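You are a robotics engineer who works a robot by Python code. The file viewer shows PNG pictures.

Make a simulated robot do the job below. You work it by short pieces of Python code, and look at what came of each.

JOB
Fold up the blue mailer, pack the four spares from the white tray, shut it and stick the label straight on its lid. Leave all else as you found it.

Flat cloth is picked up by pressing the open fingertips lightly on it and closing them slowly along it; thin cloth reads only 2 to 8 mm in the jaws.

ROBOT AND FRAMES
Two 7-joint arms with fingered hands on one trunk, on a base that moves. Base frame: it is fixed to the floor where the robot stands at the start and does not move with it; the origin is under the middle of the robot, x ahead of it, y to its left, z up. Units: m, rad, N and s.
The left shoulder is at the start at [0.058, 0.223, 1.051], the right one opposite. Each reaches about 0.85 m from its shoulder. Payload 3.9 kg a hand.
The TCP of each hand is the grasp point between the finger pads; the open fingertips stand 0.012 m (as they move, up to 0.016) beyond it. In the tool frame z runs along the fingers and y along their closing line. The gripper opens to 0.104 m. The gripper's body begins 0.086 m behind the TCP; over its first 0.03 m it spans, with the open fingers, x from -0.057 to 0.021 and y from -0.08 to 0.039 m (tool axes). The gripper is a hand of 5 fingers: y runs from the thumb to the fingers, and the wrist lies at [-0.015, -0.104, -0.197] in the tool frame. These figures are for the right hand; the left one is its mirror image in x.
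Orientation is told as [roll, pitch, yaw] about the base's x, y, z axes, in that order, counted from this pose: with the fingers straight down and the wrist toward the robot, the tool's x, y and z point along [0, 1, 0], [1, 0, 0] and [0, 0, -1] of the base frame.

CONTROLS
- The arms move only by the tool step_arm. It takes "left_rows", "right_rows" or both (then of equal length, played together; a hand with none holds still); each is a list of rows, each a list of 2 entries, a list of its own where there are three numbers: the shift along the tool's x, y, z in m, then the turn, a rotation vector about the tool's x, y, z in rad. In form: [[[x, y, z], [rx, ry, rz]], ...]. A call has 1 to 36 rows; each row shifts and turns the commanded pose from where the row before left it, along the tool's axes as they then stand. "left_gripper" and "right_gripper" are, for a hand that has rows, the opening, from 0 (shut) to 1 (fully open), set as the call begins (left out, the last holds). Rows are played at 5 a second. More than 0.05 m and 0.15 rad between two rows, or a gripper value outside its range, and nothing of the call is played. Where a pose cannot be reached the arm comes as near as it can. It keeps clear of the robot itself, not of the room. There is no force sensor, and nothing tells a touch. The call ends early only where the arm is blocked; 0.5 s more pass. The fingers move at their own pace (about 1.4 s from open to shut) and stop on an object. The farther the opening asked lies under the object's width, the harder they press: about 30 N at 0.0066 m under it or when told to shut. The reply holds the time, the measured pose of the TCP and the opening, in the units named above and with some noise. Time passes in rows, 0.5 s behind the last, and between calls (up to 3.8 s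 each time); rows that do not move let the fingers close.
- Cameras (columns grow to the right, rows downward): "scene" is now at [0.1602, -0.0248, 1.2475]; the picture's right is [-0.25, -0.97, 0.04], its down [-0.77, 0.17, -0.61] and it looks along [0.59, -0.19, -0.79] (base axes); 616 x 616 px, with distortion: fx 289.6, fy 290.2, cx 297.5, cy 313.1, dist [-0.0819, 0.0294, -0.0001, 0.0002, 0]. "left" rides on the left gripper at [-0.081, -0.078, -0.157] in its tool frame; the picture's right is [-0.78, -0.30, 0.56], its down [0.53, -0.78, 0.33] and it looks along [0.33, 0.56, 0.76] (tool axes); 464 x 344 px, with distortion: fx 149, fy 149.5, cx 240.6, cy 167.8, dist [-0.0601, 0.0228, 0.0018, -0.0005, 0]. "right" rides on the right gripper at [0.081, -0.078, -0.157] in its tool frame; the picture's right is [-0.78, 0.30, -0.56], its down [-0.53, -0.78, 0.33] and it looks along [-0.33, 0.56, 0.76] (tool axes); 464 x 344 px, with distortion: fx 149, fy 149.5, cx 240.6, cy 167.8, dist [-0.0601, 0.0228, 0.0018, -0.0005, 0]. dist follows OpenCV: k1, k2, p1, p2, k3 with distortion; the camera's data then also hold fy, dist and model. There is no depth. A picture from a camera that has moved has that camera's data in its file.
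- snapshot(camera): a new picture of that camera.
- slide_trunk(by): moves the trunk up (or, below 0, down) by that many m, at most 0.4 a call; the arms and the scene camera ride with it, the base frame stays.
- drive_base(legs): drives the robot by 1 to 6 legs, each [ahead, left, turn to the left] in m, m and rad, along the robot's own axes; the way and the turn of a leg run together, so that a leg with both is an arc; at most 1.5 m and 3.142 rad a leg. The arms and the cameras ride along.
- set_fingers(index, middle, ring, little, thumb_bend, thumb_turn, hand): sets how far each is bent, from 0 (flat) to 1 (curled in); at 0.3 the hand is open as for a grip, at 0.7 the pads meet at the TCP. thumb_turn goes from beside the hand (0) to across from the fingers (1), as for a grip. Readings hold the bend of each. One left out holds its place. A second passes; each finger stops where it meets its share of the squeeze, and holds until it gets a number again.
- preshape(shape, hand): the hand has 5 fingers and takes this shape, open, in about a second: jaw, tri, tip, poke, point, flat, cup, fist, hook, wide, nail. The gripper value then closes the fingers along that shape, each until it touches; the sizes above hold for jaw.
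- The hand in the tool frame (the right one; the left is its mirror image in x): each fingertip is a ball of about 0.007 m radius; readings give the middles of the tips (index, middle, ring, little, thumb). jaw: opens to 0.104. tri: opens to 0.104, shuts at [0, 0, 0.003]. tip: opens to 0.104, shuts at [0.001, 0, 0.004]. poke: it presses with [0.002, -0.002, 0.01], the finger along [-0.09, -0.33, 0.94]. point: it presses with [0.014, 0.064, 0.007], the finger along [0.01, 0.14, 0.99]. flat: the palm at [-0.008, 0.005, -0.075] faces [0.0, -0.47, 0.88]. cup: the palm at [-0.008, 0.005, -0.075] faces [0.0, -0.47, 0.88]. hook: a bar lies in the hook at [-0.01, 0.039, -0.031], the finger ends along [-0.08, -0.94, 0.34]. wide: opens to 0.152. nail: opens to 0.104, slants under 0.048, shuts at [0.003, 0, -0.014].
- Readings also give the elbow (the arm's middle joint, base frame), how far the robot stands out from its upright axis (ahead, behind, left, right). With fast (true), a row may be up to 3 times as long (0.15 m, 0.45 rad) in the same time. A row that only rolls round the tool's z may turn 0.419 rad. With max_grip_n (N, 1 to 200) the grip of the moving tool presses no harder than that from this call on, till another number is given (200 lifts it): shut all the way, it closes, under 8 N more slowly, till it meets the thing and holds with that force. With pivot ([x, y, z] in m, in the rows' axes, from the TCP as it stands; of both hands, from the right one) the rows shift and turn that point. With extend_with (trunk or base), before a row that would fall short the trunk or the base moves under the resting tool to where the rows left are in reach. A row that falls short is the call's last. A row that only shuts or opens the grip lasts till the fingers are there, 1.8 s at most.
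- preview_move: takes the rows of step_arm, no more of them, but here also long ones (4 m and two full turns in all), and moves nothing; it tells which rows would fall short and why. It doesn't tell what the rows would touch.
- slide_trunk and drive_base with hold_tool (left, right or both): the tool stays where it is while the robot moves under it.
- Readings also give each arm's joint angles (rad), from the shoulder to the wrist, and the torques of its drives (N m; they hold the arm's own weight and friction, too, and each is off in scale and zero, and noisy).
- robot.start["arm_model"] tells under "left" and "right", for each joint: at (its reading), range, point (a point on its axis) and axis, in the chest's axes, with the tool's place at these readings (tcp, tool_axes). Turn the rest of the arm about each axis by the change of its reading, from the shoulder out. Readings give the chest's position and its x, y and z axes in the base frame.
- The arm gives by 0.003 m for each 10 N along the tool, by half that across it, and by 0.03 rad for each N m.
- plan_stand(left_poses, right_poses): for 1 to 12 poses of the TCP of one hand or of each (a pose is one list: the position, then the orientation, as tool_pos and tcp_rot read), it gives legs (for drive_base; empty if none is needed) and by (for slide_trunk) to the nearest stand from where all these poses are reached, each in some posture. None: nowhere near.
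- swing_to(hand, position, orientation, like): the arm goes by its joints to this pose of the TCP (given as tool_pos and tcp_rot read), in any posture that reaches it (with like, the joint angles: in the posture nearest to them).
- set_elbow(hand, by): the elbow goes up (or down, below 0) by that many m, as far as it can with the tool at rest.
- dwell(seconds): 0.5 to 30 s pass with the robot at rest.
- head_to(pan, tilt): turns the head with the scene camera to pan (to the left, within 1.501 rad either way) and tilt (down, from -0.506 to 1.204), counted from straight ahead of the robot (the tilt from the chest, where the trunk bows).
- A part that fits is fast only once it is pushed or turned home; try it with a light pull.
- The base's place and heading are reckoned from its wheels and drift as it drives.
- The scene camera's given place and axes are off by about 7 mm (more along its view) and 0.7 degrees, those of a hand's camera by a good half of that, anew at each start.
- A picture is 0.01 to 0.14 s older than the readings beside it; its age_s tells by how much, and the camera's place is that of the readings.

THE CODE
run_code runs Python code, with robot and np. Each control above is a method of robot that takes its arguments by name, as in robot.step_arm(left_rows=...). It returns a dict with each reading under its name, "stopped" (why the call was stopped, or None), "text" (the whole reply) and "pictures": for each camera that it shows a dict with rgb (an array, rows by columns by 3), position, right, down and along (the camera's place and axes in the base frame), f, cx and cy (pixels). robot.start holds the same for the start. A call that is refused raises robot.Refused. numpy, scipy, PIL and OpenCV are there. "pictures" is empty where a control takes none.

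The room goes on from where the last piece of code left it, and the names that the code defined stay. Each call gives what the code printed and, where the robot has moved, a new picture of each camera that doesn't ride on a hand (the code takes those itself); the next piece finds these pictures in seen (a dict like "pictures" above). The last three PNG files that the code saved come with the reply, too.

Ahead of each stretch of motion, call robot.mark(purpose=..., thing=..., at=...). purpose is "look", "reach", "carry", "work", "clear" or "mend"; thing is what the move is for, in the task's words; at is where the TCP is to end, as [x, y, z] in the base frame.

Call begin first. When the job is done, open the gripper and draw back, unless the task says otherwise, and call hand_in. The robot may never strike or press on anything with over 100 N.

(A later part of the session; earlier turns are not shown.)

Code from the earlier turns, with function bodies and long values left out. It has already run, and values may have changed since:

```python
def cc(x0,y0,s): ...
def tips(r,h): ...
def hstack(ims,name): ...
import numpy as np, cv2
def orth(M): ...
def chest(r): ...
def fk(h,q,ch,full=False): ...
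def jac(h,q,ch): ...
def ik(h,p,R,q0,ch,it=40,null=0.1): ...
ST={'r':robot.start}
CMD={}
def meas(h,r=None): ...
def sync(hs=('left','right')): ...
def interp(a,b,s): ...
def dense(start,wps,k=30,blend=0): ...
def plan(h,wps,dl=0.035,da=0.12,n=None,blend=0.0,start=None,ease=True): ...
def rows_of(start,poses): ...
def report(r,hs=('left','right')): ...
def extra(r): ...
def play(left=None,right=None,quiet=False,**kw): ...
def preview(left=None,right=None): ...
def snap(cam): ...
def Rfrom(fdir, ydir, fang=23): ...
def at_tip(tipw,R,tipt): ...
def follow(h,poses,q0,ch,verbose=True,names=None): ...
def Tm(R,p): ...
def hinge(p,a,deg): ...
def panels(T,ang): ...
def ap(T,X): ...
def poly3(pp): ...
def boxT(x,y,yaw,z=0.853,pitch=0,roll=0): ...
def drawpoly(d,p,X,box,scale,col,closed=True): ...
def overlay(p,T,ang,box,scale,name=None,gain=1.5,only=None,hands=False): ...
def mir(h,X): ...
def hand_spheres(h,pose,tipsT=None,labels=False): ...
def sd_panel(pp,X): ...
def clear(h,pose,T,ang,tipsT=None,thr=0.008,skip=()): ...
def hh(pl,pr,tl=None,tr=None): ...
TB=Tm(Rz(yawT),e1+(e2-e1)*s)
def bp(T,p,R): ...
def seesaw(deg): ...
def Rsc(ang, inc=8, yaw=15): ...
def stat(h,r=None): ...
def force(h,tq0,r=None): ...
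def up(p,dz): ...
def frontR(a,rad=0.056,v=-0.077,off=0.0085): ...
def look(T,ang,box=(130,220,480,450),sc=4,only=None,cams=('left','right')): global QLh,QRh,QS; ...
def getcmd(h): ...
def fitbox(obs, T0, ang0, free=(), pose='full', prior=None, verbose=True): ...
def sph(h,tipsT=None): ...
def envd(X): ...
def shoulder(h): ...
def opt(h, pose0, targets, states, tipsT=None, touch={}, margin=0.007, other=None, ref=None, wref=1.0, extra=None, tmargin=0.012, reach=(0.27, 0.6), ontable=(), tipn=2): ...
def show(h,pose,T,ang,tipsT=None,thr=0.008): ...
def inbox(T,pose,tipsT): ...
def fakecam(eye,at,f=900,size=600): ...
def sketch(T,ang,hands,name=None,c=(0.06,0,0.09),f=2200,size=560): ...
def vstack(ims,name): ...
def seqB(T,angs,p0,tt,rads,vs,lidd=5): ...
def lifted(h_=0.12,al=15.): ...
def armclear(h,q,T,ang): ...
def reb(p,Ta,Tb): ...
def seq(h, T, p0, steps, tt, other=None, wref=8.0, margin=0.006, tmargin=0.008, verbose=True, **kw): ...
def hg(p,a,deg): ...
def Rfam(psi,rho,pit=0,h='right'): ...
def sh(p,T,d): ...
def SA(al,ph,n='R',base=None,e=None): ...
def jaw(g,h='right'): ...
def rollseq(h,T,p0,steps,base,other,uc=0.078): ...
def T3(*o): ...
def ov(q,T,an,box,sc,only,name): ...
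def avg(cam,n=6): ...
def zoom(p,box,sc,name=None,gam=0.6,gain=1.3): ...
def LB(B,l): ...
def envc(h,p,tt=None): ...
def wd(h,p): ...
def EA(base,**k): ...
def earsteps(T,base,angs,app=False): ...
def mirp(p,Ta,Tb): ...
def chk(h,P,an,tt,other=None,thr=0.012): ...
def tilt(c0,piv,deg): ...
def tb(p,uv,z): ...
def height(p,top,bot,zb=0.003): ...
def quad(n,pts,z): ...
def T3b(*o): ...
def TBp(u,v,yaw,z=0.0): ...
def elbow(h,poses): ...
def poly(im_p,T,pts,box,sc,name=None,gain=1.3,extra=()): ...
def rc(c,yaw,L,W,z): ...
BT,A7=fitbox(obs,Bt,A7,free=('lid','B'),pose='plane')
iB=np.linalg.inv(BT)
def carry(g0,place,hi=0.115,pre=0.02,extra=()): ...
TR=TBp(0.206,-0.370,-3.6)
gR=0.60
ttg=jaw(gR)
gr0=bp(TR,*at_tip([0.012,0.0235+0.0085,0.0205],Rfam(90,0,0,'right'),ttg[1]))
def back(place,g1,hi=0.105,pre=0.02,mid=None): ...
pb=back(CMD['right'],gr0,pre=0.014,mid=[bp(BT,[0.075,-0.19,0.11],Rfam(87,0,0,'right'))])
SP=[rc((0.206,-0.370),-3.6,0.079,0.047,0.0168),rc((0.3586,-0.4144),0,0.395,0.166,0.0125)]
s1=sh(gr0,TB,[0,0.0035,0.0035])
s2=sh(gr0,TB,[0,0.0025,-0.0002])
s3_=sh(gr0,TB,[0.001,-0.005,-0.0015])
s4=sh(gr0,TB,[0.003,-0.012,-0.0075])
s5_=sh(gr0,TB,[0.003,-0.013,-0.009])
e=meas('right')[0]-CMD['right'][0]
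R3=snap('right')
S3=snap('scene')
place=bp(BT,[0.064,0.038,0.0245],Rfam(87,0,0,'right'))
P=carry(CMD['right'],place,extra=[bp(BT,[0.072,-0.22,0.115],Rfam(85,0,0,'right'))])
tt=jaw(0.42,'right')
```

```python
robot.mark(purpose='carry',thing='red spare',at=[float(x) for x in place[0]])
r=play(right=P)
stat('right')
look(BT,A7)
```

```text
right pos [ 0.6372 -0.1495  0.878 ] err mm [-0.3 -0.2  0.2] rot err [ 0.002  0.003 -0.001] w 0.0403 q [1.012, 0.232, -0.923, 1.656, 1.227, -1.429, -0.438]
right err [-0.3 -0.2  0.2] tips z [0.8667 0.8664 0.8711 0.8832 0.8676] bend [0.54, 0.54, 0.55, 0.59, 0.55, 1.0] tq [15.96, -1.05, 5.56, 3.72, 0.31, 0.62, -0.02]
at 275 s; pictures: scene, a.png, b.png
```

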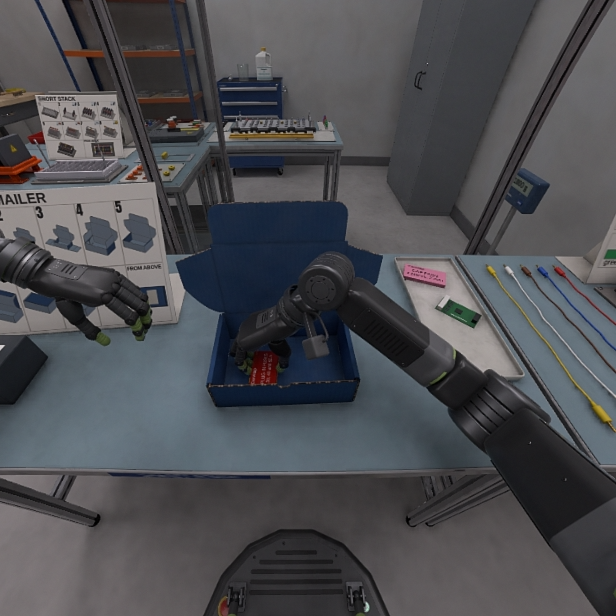

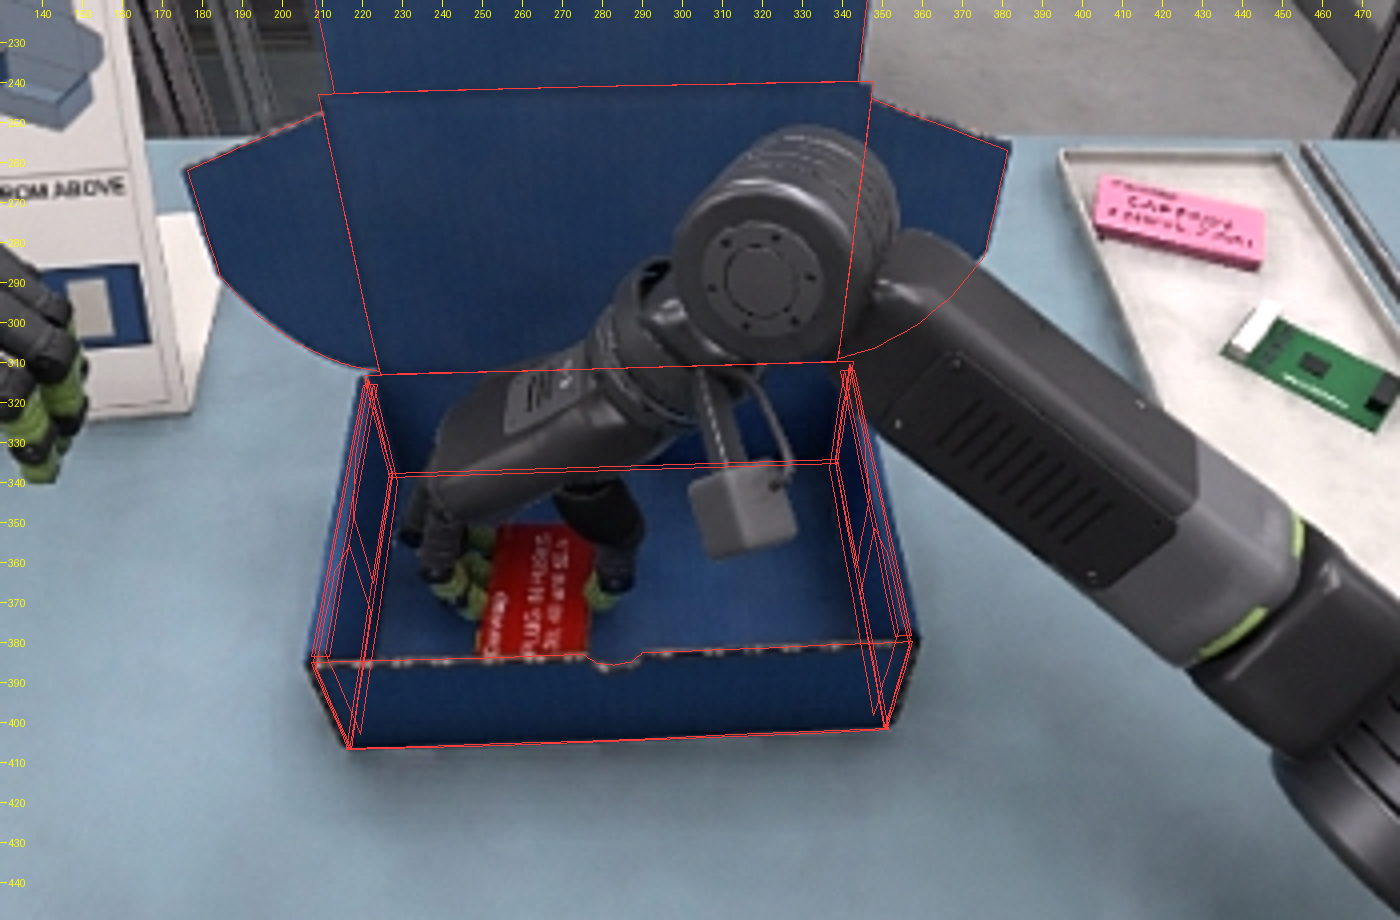

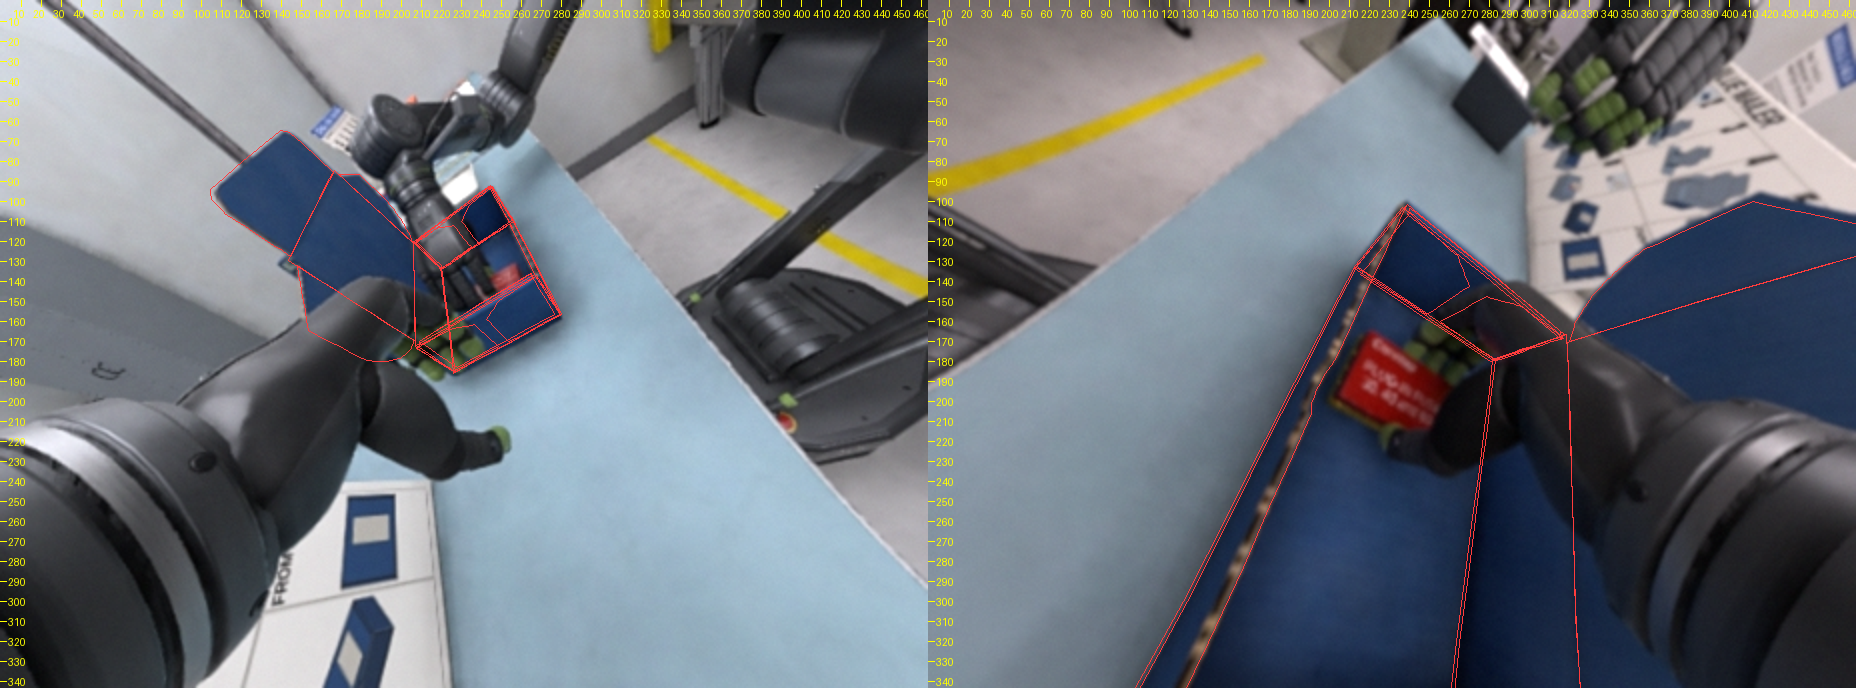

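```python
S=avg('scene',8)
zoom(S,(390,250,500,340),12,'a.png',gam=0.9,gain=1.1)
```

```text
at 275 s; pictures: a.png
```

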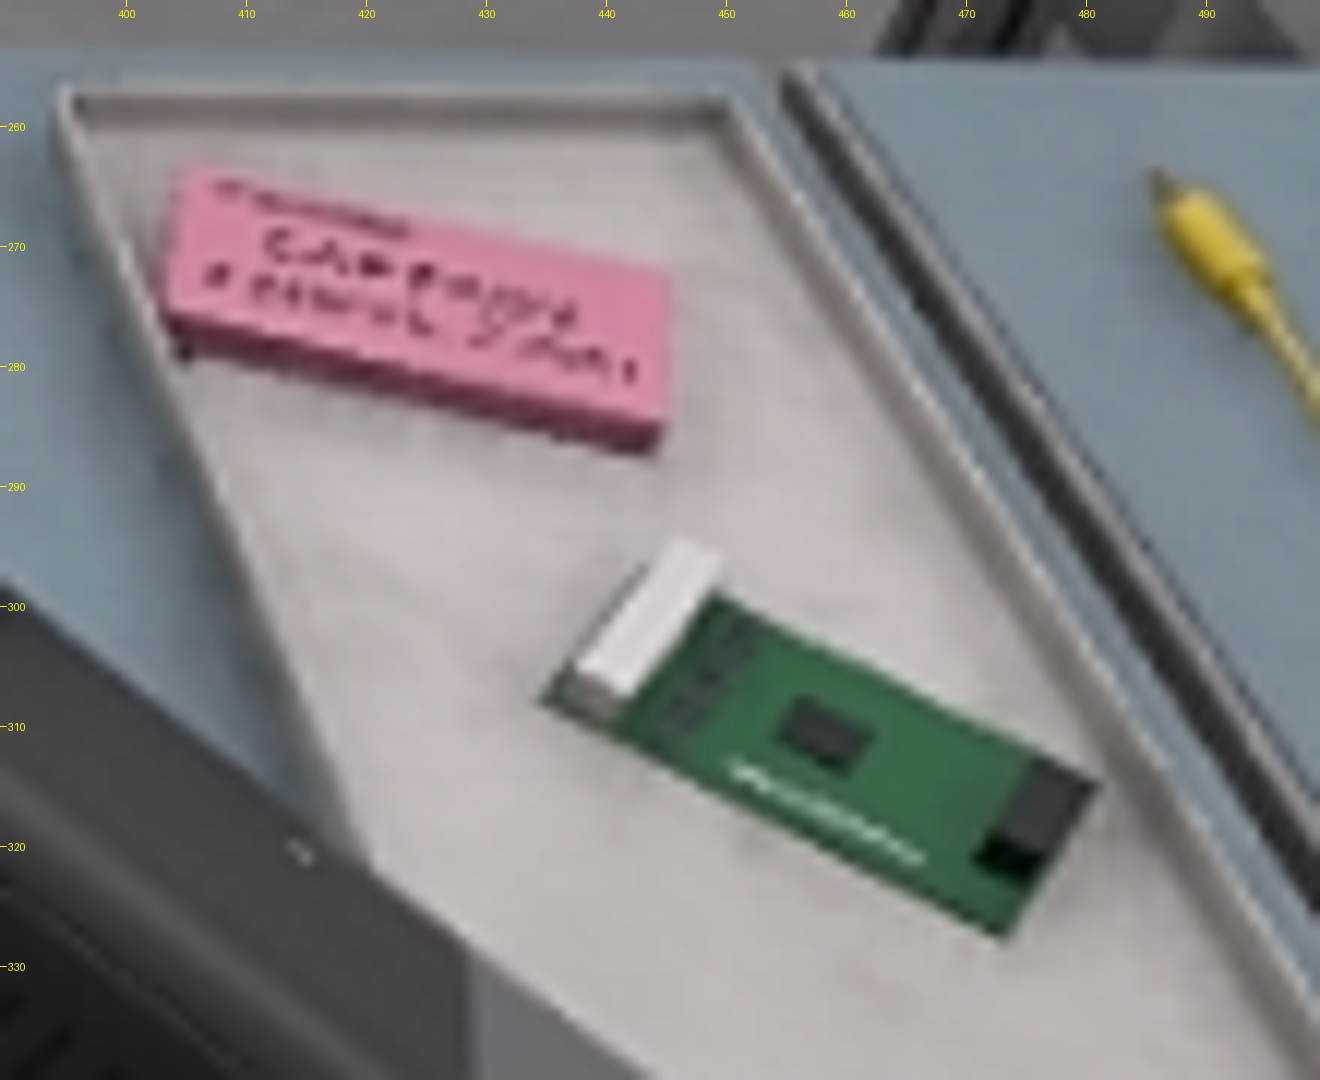

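```python
c=cc(390,250,12)
import inspect
print(c(180,160))
for z in (0.012,0.014):
    X=np.array([tb(S,c(*p),z) for p in [(180,160),(672,272),(664,422),(160,307)]]);print(z,X.round(4),X.mean(0).round(4))
    print([np.linalg.norm(X[i]-X[(i+1)%4]).round(4) for i in range(4)],np.degrees(np.arctan2(*(X[0]-X[1]+X[3]-X[2])[1::-1])))
print(tb(S,c(655,460),0.003), tb(S,c(664,422),0.012), tb(S,c(664,422),0.014))
X=np.array([tb(S,c(*p),0.005) for p in [(535,700),(1008,942),(1105,785),(715,590)]]);print(X.round(4))
print(np.linalg.norm(X[0]-X[1]),np.linalg.norm(X[1]-X[2]),np.degrees(np.arctan2(*(X[0]-X[1])[1::-1])))
for z in (0.011,0.013,0.015):
    print(z,[tb(S,c(*p),z).round(4) for p in [(577,668),(630,698),(725,555),(680,535)]])
print([tb(S,c(*p),0.005).round(4) for p in [(563,698),(612,727),(975,858),(1020,880)]])
for z in (0.011,0.013,0.015):
    print(z,[tb(S,c(*p),z).round(4) for p in [(992,828),(1045,852),(1088,780),(1038,757)]])
```

```text
(404.5, 262.8333333333333)
0.012 [[ 0.5312 -0.3561  0.012 ]
 [ 0.4902 -0.4597  0.012 ]
 [ 0.4371 -0.4378  0.012 ]
 [ 0.4756 -0.3364  0.012 ]] [ 0.4835 -0.3975  0.012 ]
[np.float64(0.1114), np.float64(0.0575), np.float64(0.1085), np.float64(0.059)] 68.81270760434883
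0.014 [[ 0.5284 -0.3548  0.014 ]
 [ 0.4876 -0.4579  0.014 ]
 [ 0.4347 -0.4362  0.014 ]
 [ 0.473  -0.3352  0.014 ]] [ 0.4809 -0.396   0.014 ]
[np.float64(0.1109), np.float64(0.0572), np.float64(0.108), np.float64(0.0587)] 68.81270760434883
[ 0.4351 -0.4384  0.003 ] [ 0.4371 -0.4378  0.012 ] [ 0.4347 -0.4362  0.014 ]
[[ 0.3584 -0.3842  0.005 ]
 [ 0.2933 -0.4549  0.005 ]
 [ 0.3346 -0.4935  0.005 ]
 [ 0.3912 -0.4343  0.005 ]]
0.09617813843107696 0.05657889413734221 47.3390649469156
0.011 [array([ 0.3615, -0.3919,  0.011 ]), array([ 0.3529, -0.3998,  0.011 ]), array([ 0.3954, -0.4358,  0.011 ]), array([ 0.4016, -0.4284,  0.011 ])]
0.013 [array([ 0.3594, -0.3904,  0.013 ]), array([ 0.3509, -0.3983,  0.013 ]), array([ 0.3932, -0.4342,  0.013 ]), array([ 0.3993, -0.4268,  0.013 ])]
0.015 [array([ 0.3573, -0.389 ,  0.015 ]), array([ 0.3488, -0.3968,  0.015 ]), array([ 0.391 , -0.4326,  0.015 ]), array([ 0.3971, -0.4252,  0.015 ])]
[array([ 0.359 , -0.3902,  0.005 ]), array([ 0.3508, -0.3975,  0.005 ]), array([ 0.315 , -0.4578,  0.005 ]), array([ 0.3092, -0.4644,  0.005 ])]
0.011 [array([ 0.3173, -0.4596,  0.011 ]), array([ 0.3109, -0.4675,  0.011 ]), array([ 0.3302, -0.4851,  0.011 ]), array([ 0.3365, -0.4776,  0.011 ])]
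0.013 [array([ 0.3154, -0.4578,  0.013 ]), array([ 0.309 , -0.4657,  0.013 ]), array([ 0.3282, -0.4832,  0.013 ]), array([ 0.3345, -0.4758,  0.013 ])]
0.015 [array([ 0.3135, -0.4561,  0.015 ]), array([ 0.3072, -0.464 ,  0.015 ]), array([ 0.3263, -0.4814,  0.015 ]), array([ 0.3325, -0.474 ,  0.015 ])]
at 275 s; pictures: none, as the robot has not moved
```

```python
cP=np.array([0.482,-0.3968])
for pit in (0,3,5,8):
    g1=bp(TB,[cP[0],cP[1],0.016],Rfam(-21.2,0,pit,'right'))
    mid=[bp(BT,[0.075,-0.2,0.115],Rfam(60,0,0,'right'))]
    Pb=back(CMD['right'],g1,mid=mid)+[g1]
    print(pit,wd('right',g1),len(Pb))
    rr=preview(right=Pb)
```

```text
0 0.618 23
every row is in reach
right fingertips at the last pose, as now bent (base frame): [[1.024, -0.511, 0.864], [1.021, -0.528, 0.864], [1.017, -0.545, 0.868], [1.009, -0.558, 0.88], [0.967, -0.504, 0.865]]
3 0.609 23
every row is in reach
right fingertips at the last pose, as now bent (base frame): [[1.024, -0.512, 0.865], [1.021, -0.528, 0.865], [1.017, -0.545, 0.869], [1.009, -0.558, 0.881], [0.967, -0.504, 0.863]]
5 0.603 23
every row is in reach
right fingertips at the last pose, as now bent (base frame): [[1.024, -0.511, 0.866], [1.021, -0.528, 0.866], [1.017, -0.545, 0.87], [1.008, -0.558, 0.882], [0.967, -0.504, 0.862]]
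8 0.595 23
every row is in reach
right fingertips at the last pose, as now bent (base frame): [[1.024, -0.511, 0.867], [1.021, -0.528, 0.867], [1.016, -0.544, 0.871], [1.008, -0.558, 0.883], [0.968, -0.504, 0.86]]
at 275 s; pictures: scene
```

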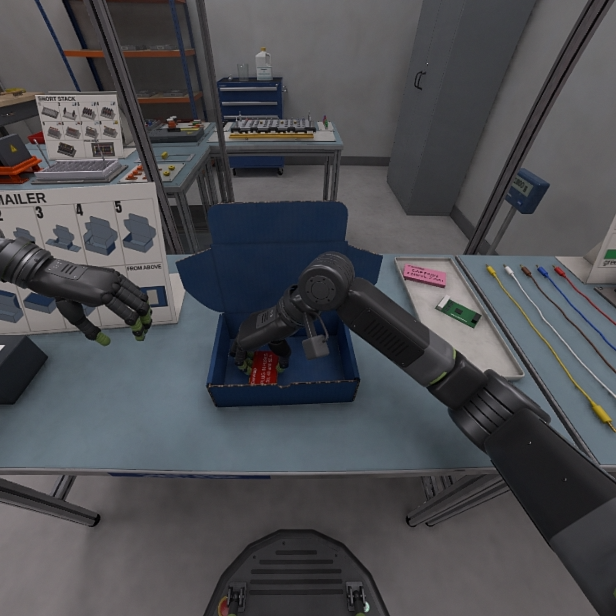

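```python
g1=bp(TB,[cP[0]-0.001,cP[1]+0.004,0.016],Rfam(-21.2,0,1,'right'))
mid=[bp(BT,[0.07,-0.17,0.115],Rfam(70,0,0,'right')),bp(BT,[0.16,-0.34,0.10],Rfam(25,0,0,'right'))]
Pb=back(CMD['right'],g1,mid=mid)
chk('right',Pb,A7,jaw(0.75,'right'),thr=0.02)
```

```text
[0.064 0.038 0.024] [ 0.  0. 87.] 0.456 base:f1 14 table:f1 15 env 0.015 
[0.064 0.038 0.047] [ 0.  0. 87.] 0.454  env 0.038 
[0.064 0.034 0.087] [ 0.  0. 87.] 0.45  env 0.078 
[ 0.065 -0.     0.107] [ 0.  0. 84.] 0.436  env 0.098 
[ 0.066 -0.041  0.109] [ 0.  0. 81.] 0.422  env 0.1 
[ 0.067 -0.082  0.111] [ 0.  0. 77.] 0.411  env 0.102 
[ 0.069 -0.122  0.113] [ 0.  0. 74.] 0.404  env 0.104 
[ 0.072 -0.163  0.114] [ 0.  0. 70.] 0.402  env 0.105 
[ 0.084 -0.196  0.113] [ 0.  0. 63.] 0.406 dR:f3 14 env 0.093 
[ 0.097 -0.222  0.11 ] [ 0.  0. 56.] 0.412 dR:f2 19 env 0.081 
[ 0.111 -0.247  0.108] [ 0.  0. 50.] 0.419  env 0.073 
[ 0.124 -0.272  0.106] [ 0.  0. 43.] 0.428  env 0.071 
[ 0.138 -0.298  0.104] [ 0.  0. 36.] 0.437  env 0.068 
[ 0.151 -0.322  0.101] [-0. -0. 30.] 0.448  env 0.064 
[ 0.17  -0.339  0.098] [-0. -0. 23.] 0.461  env 0.061 
[ 0.195 -0.347  0.094] [-0. -0. 16.] 0.477  env 0.057 
[ 0.221 -0.352  0.09 ] [-0. -0.  9.] 0.495  env 0.053 
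[ 0.248 -0.357  0.086] [-0. -0.  3.] 0.515  env 0.049 
[ 0.274 -0.362  0.082] [-0. -1. -4.] 0.536  env 0.045 
[ 0.3   -0.367  0.077] [ -0.  -1. -11.] 0.559  env 0.041 
[ 0.327 -0.372  0.073] [ -0.  -1. -17.] 0.584  env 0.037 
[ 0.351 -0.377  0.053] [ -0.  -1. -24.] 0.61  env 0.016 
[ 0.352 -0.377  0.034] [  0.  -1. -24.] 0.611  env -0.002
at 275 s; pictures: none, as the robot has not moved
```

```python
mid=[bp(BT,[0.06,-0.19,0.115],Rfam(70,0,0,'right')),bp(BT,[0.16,-0.345,0.10],Rfam(25,0,0,'right'))]
Pb=back(CMD['right'],g1,mid=mid)
Pb=[Pb[0]]+Pb
robot.mark(purpose='reach',thing='pink spare',at=[float(x) for x in g1[0]])
r=play(right=Pb,right_gripper=0.75)
stat('right')
Q=avg('right',4)
pk=rc(cP,68.8,0.109,0.058,0.0135)
tp=[g1[0]+g1[1]@t for t in jaw(0.75,'right')]
poly(Q,TB,[pk],(150,100,350,290),5,'b.png',extra=tp)
```

```text
right pos [ 0.993  -0.508   0.8876] err mm [-1.  -1.1  0.1] rot err [-0.004 -0.001 -0.   ] w 0.0795 q [1.299, 0.372, -0.679, 0.677, 0.464, -1.145, 0.497]
right err [-1.  -1.1  0.1] tips z [0.877  0.8776 0.8819 0.8958 0.8769] bend [0.4, 0.4, 0.4, 0.4, 0.39, 0.99] tq [20.46, 2.14, 2.77, 5.07, -0.46, 0.57, 0.04]
at 282 s; pictures: scene, b.png
```

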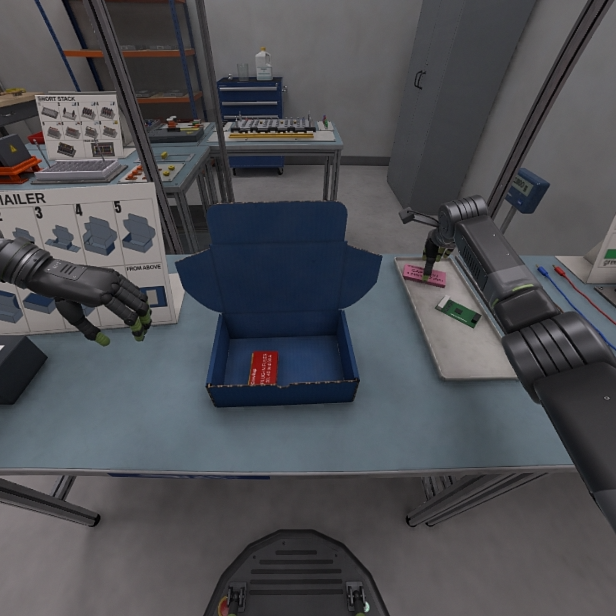

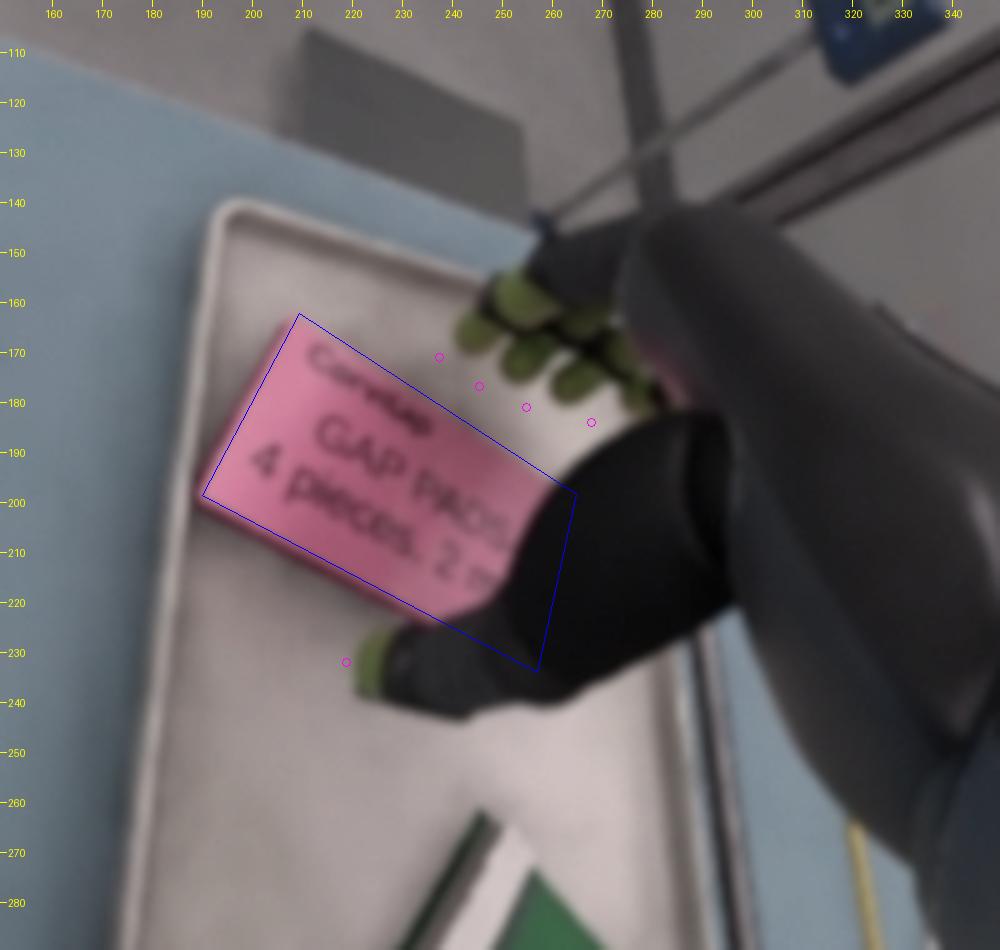

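```python
Qp1=Q
r=play(right=plan('right',[g1],dl=0.011))
r=play(right=[g1],right_gripper=0.0,max_grip_n=16)
stat('right')
Q=avg('right',4);Qp2=Q
S=avg('scene',4)
zoom(Q,(150,120,380,344),4,'b.png',gam=0.9,gain=1.1)
yl=rc([0.062,0.037],0,0.087,0.051,0.0105)
poly(S,BT,[yl,rc([0.064,0.038],-3,0.079,0.047,0.024),rc([0.08,-0.047],90,0.109,0.058,0.011)],(200,300,370,410),7,'a.png')
```

```text
right pos [ 0.9935 -0.5066  0.8669] err mm [-0.5  0.3 -0.6] rot err [-0.004  0.001 -0.001] w 0.0795 q [1.276, 0.358, -0.679, 0.644, 0.456, -1.1, 0.499]
right pos [ 0.994  -0.507   0.8672] err mm [ 0.  -0.1 -0.3] rot err [-0.004  0.001 -0.001] w 0.0556 q [1.278, 0.358, -0.679, 0.644, 0.454, -1.1, 0.499]
right err [ 0.  -0.1 -0.3] tips z [0.857  0.8563 0.8597 0.8723 0.8563] bend [0.51, 0.49, 0.51, 0.59, 0.46, 1.0] tq [21.12, 1.48, 2.62, 4.44, -0.42, 0.57, 0.02]
at 284 s; pictures: scene, b.png, a.png
```

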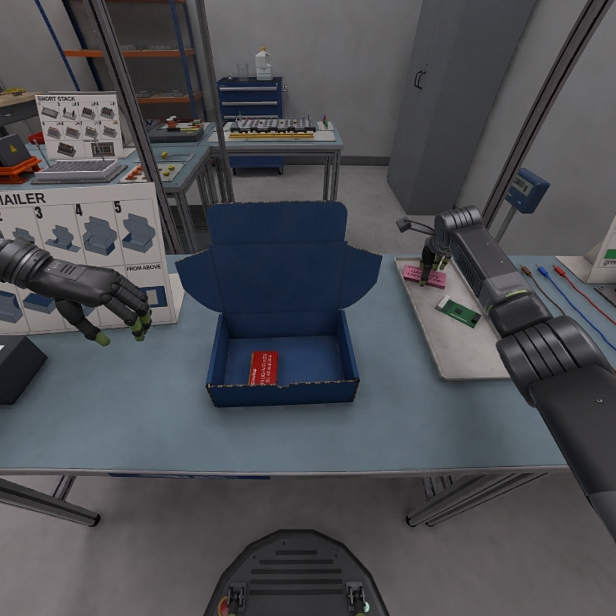

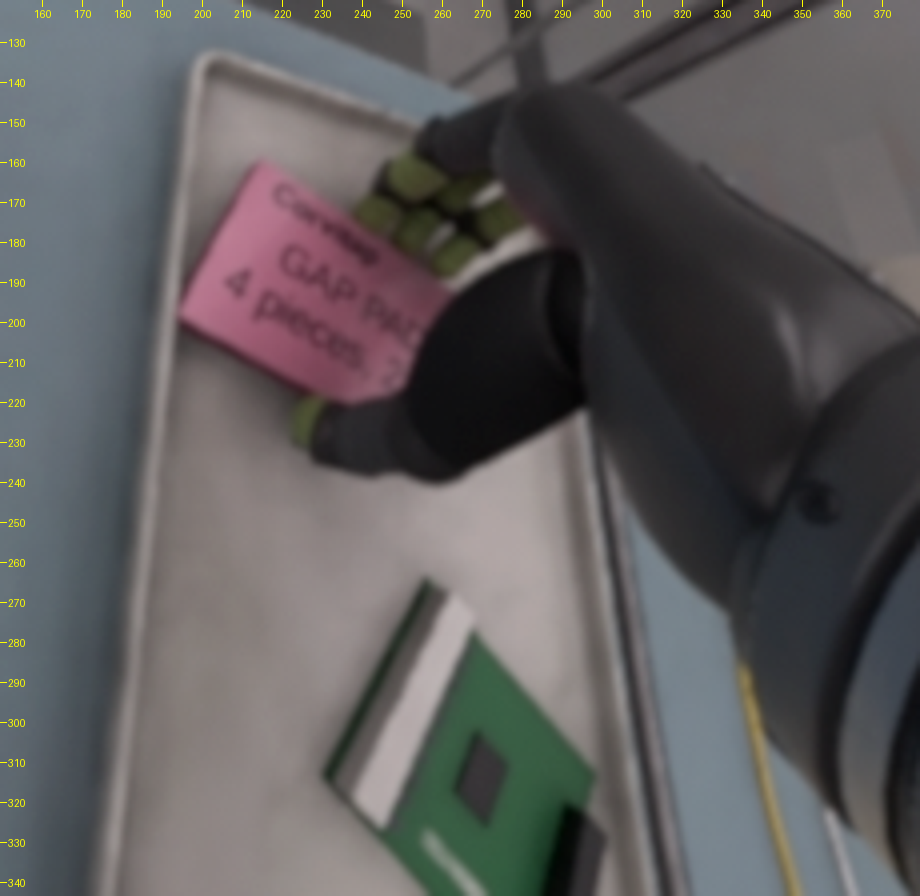

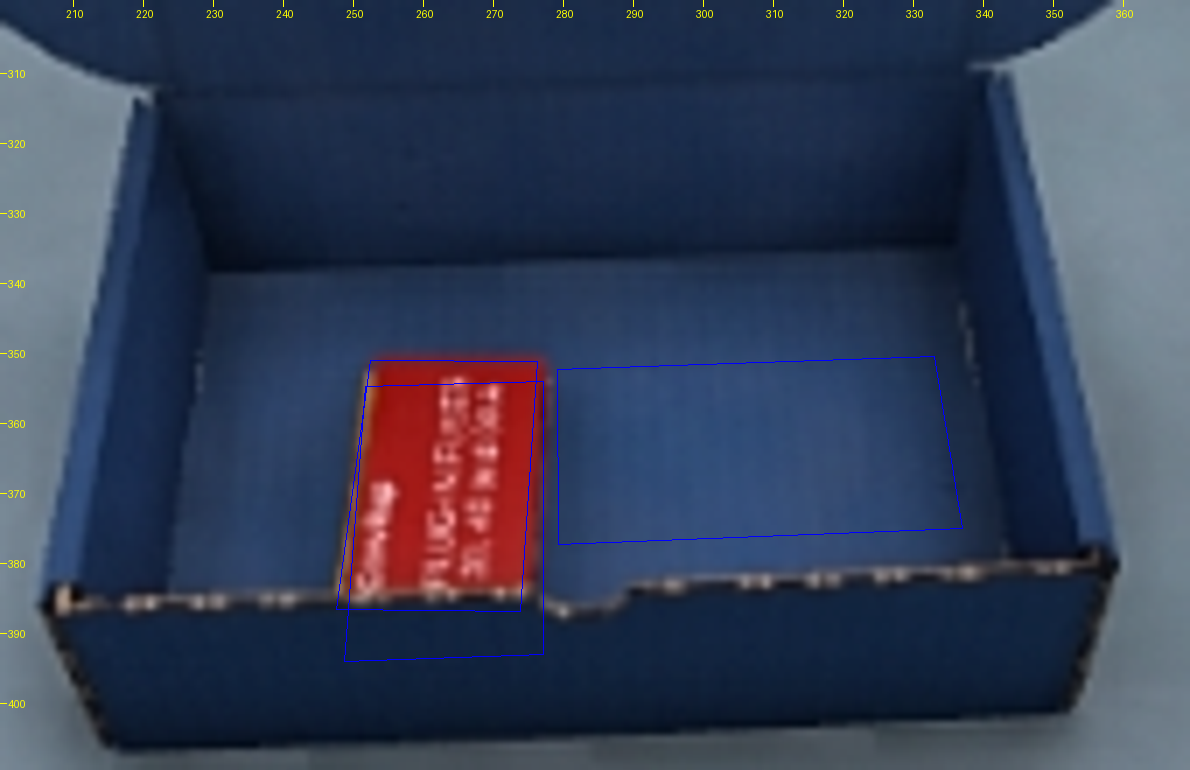

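```python
c=cc(150,120,4)
A=tb(Qp2,c(262,158),0.0135);B_=tb(Qp2,c(180,312),0.0135);C_=tb(Qp2,c(450,285),0.0135);D_=tb(Qp2,c(345,400),0.0135)
g=meas('right')
for X in (A,B_,C_,D_): print(X.round(4),(g[1].T@(ap(TB,X)-g[0])).round(4))
place=bp(BT,[0.078,-0.0445,0.0148],Rfam(0,0,1,'right'))
P=carry(CMD['right'],place,extra=[bp(BT,[0.16,-0.35,0.105],Rfam(-12,0,0,'right')),bp(BT,[0.075,-0.23,0.118],Rfam(-4,0,0,'right'))])
chk('right',P,A7,jaw(0.56,'right'),thr=0.025)
print(show('right',place,BT,A7,jaw(0.72,'right'),thr=0.025))
rr=preview(right=P)
```

```text
[ 0.5246 -0.3552  0.0135] [0.0509 0.0269 0.0025]
[ 0.4719 -0.3341  0.0135] [ 0.0515 -0.0298  0.0015]
[ 0.4939 -0.4335  0.0135] [-0.0331  0.0267  0.0028]
[ 0.4515 -0.3871  0.0135] [-0.0053 -0.0296  0.0017]
[ 0.352 -0.377  0.036] [  0.  -1. -24.] 0.61  env -0.001 
[ 0.33  -0.374  0.066] [ -0.  -1. -22.] 0.586  env 0.03 
[ 0.293 -0.369  0.077] [ -0.  -1. -20.] 0.549  env 0.04 
[ 0.254 -0.363  0.085] [ -0.  -0. -18.] 0.512  env 0.048 
[ 0.216 -0.358  0.093] [ -0.  -0. -15.] 0.475  env 0.056 
[ 0.179 -0.35   0.101] [ -0.  -0. -13.] 0.438  env 0.064 
[ 0.147 -0.329  0.107] [ -0.  -0. -11.] 0.403  env 0.07 
[ 0.123 -0.298  0.111] [ 0.  0. -9.] 0.374  env 0.073 
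[ 0.101 -0.266  0.114] [ 0.  0. -6.] 0.348  env 0.078 
[ 0.082 -0.232  0.117] [ 0. -0. -4.] 0.327  env 0.089 
[ 0.076 -0.193  0.117] [ 0. -0. -3.] 0.321  env 0.108 
[ 0.076 -0.154  0.117] [ 0. -0. -2.] 0.326  env 0.108 
[ 0.077 -0.115  0.116] [ 0. -1. -2.] 0.336  env 0.107 
[ 0.077 -0.075  0.115] [ 0. -1. -1.] 0.349  env 0.106 
[ 0.078 -0.047  0.092] [ 0. -1. -0.] 0.36  env 0.083 
[ 0.078 -0.045  0.052] [-0. -1. -0.] 0.362 bR:f3 19 iR:f3 19 env 0.044 
[ 0.078 -0.044  0.035] [-0. -1. -0.] 0.365 base:f1 24 F:t 25 eBR:f3 24 sR:f3 24 bR:f3 18 iR:f3 18 env 0.026 
[ 0.078 -0.044  0.025] [-0. -1.  0.] 0.366 base:f1 14 F:t 24 eBR:f3 24 sR:f3 24 bR:f3 17 iR:f3 18 table:f1 16 env 0.016 
[ 0.078 -0.044  0.015] [-0. -1.  0.] 0.368 base:f1 4 F:tb 24 eBR:f3 23 sR:p3 22 bR:p3 16 iR:p3 16 table:f1 6 env 0.006 
base:f1 5 F:t 20 eBR:f3 23 sR:p3 22 bR:p3 16 iR:p3 17 table:f1 6
every row is in reach
right fingertips at the last pose, as now bent (base frame): [[0.697, -0.217, 0.865], [0.702, -0.234, 0.865], [0.703, -0.251, 0.868], [0.697, -0.267, 0.88], [0.628, -0.236, 0.864]]
at 284 s; pictures: scene
```

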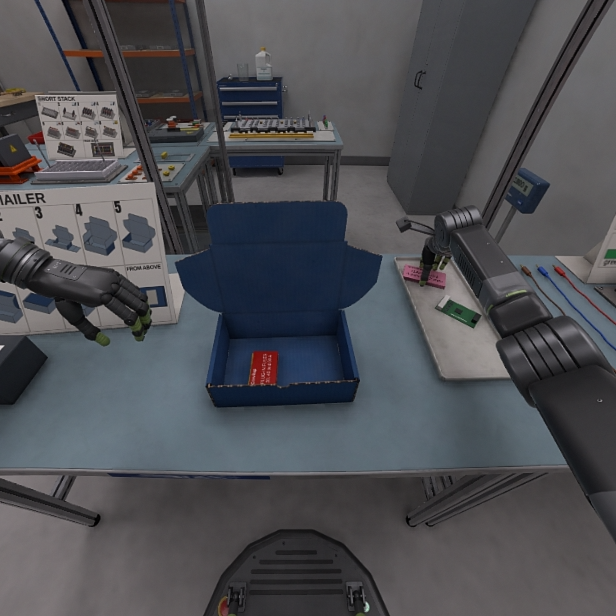

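```python
place=bp(BT,[0.078,-0.046,0.0148],Rfam(0,0,1,'right'))
P=carry(CMD['right'],place,hi=0.125,extra=[bp(BT,[0.16,-0.35,0.105],Rfam(-12,0,0,'right')),bp(BT,[0.075,-0.23,0.122],Rfam(-4,0,0,'right'))])
print([ap(iB,p[0]).round(3) for p in P[-7:]])
robot.mark(purpose='carry',thing='pink spare',at=[float(x) for x in place[0]])
r=play(right=P)
stat('right')
look(BT,A7)
```

```text
[array([ 0.077, -0.109,  0.124]), array([ 0.078, -0.069,  0.122]), array([ 0.078, -0.046,  0.092]), array([ 0.078, -0.046,  0.053]), array([ 0.078, -0.046,  0.035]), array([ 0.078, -0.046,  0.025]), array([ 0.078, -0.046,  0.015])]
right pos [ 0.6659 -0.2289  0.871 ] err mm [-0.3  0.6  2.9] rot err [-0.004 -0.003  0.003] w 0.0492 q [1.292, 0.436, -1.435, 2.035, 0.616, -1.639, 1.449]
right err [-0.3  0.6  2.9] tips z [0.8601 0.8603 0.8653 0.8764 0.8604] bend [0.51, 0.51, 0.55, 0.56, 0.51, 1.0] tq [13.32, 0.05, 4.65, 0.73, -0.29, -0.17, 0.08]
at 288 s; pictures: scene, a.png, b.png
```

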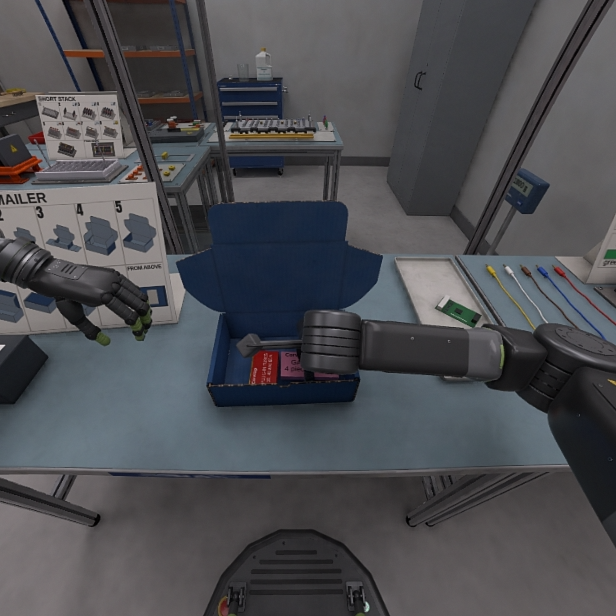

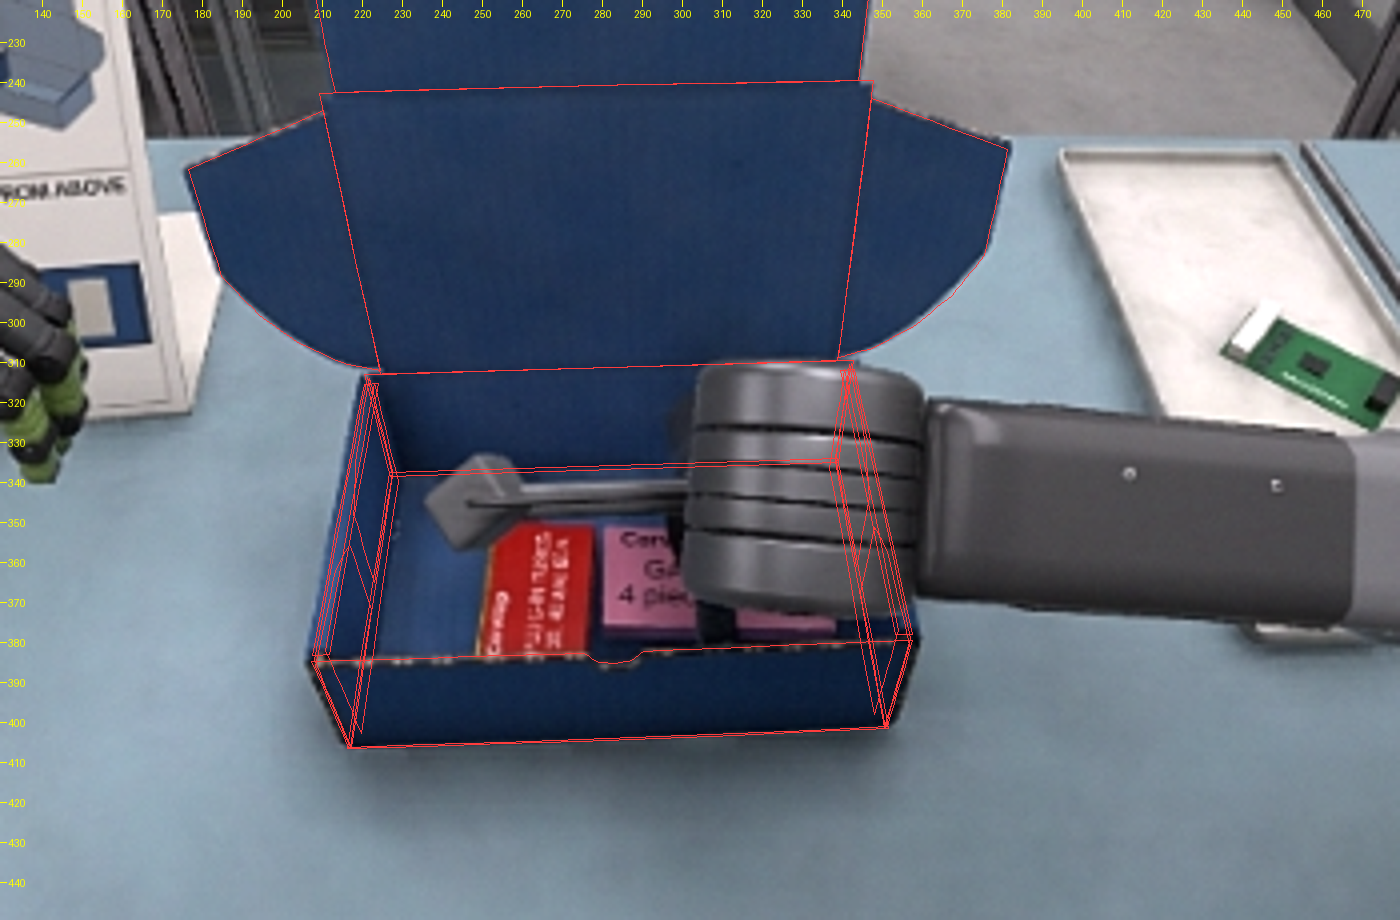

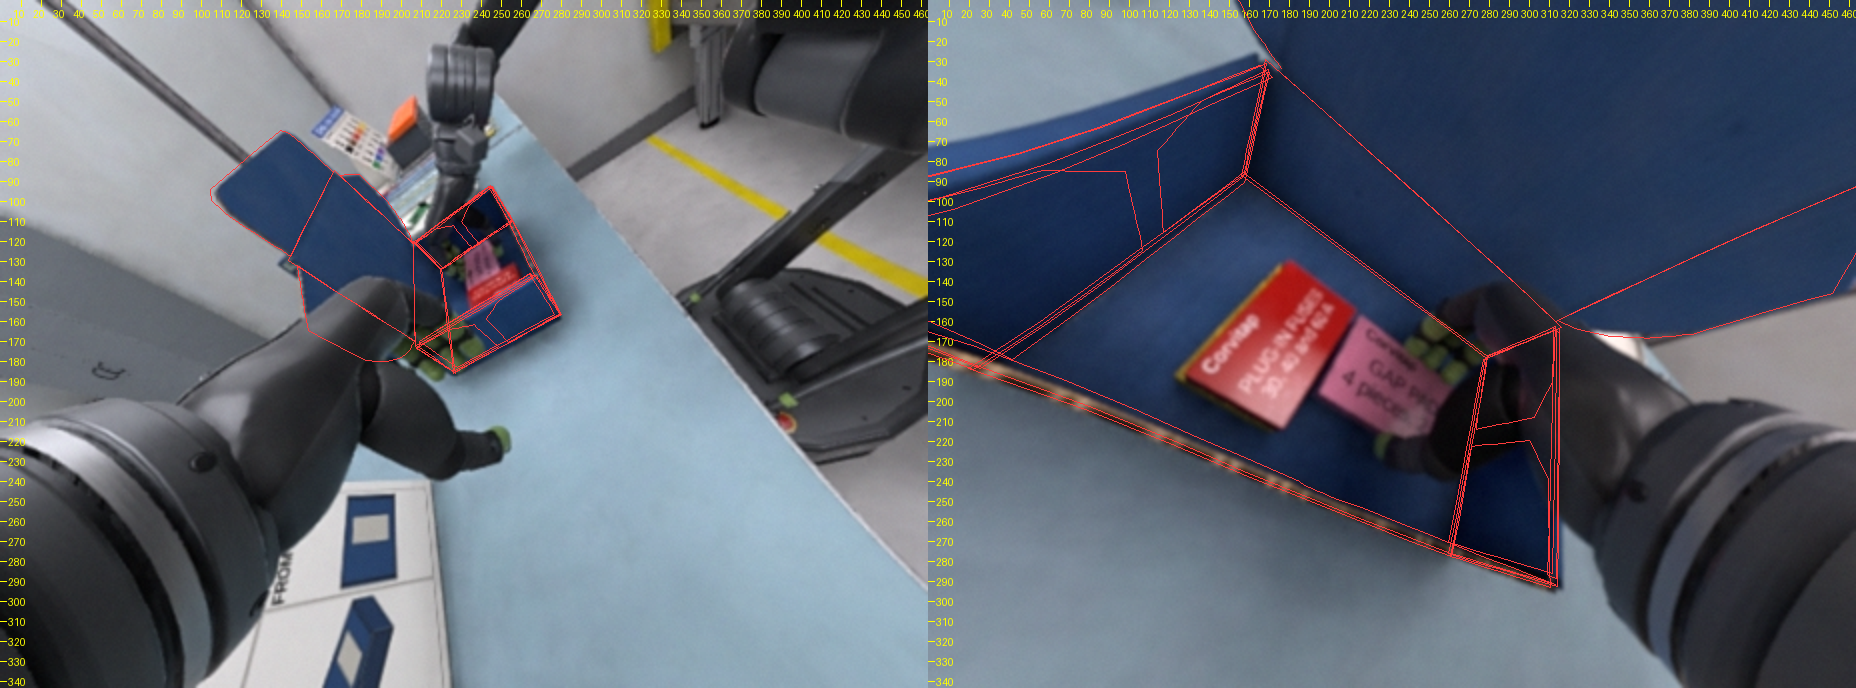

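```python
S=avg('scene',8)
hstack([zoom(Qp2,(215,250,315,344),8,None,gam=0.8,gain=1.2),zoom(Qp1,(205,250,305,344),8,None,gam=0.8,gain=1.2)],'b.png')
zoom(S,(428,285,492,335),18,'a.png',gam=0.8,gain=1.1)
```

```text
at 288 s; pictures: b.png, a.png
```

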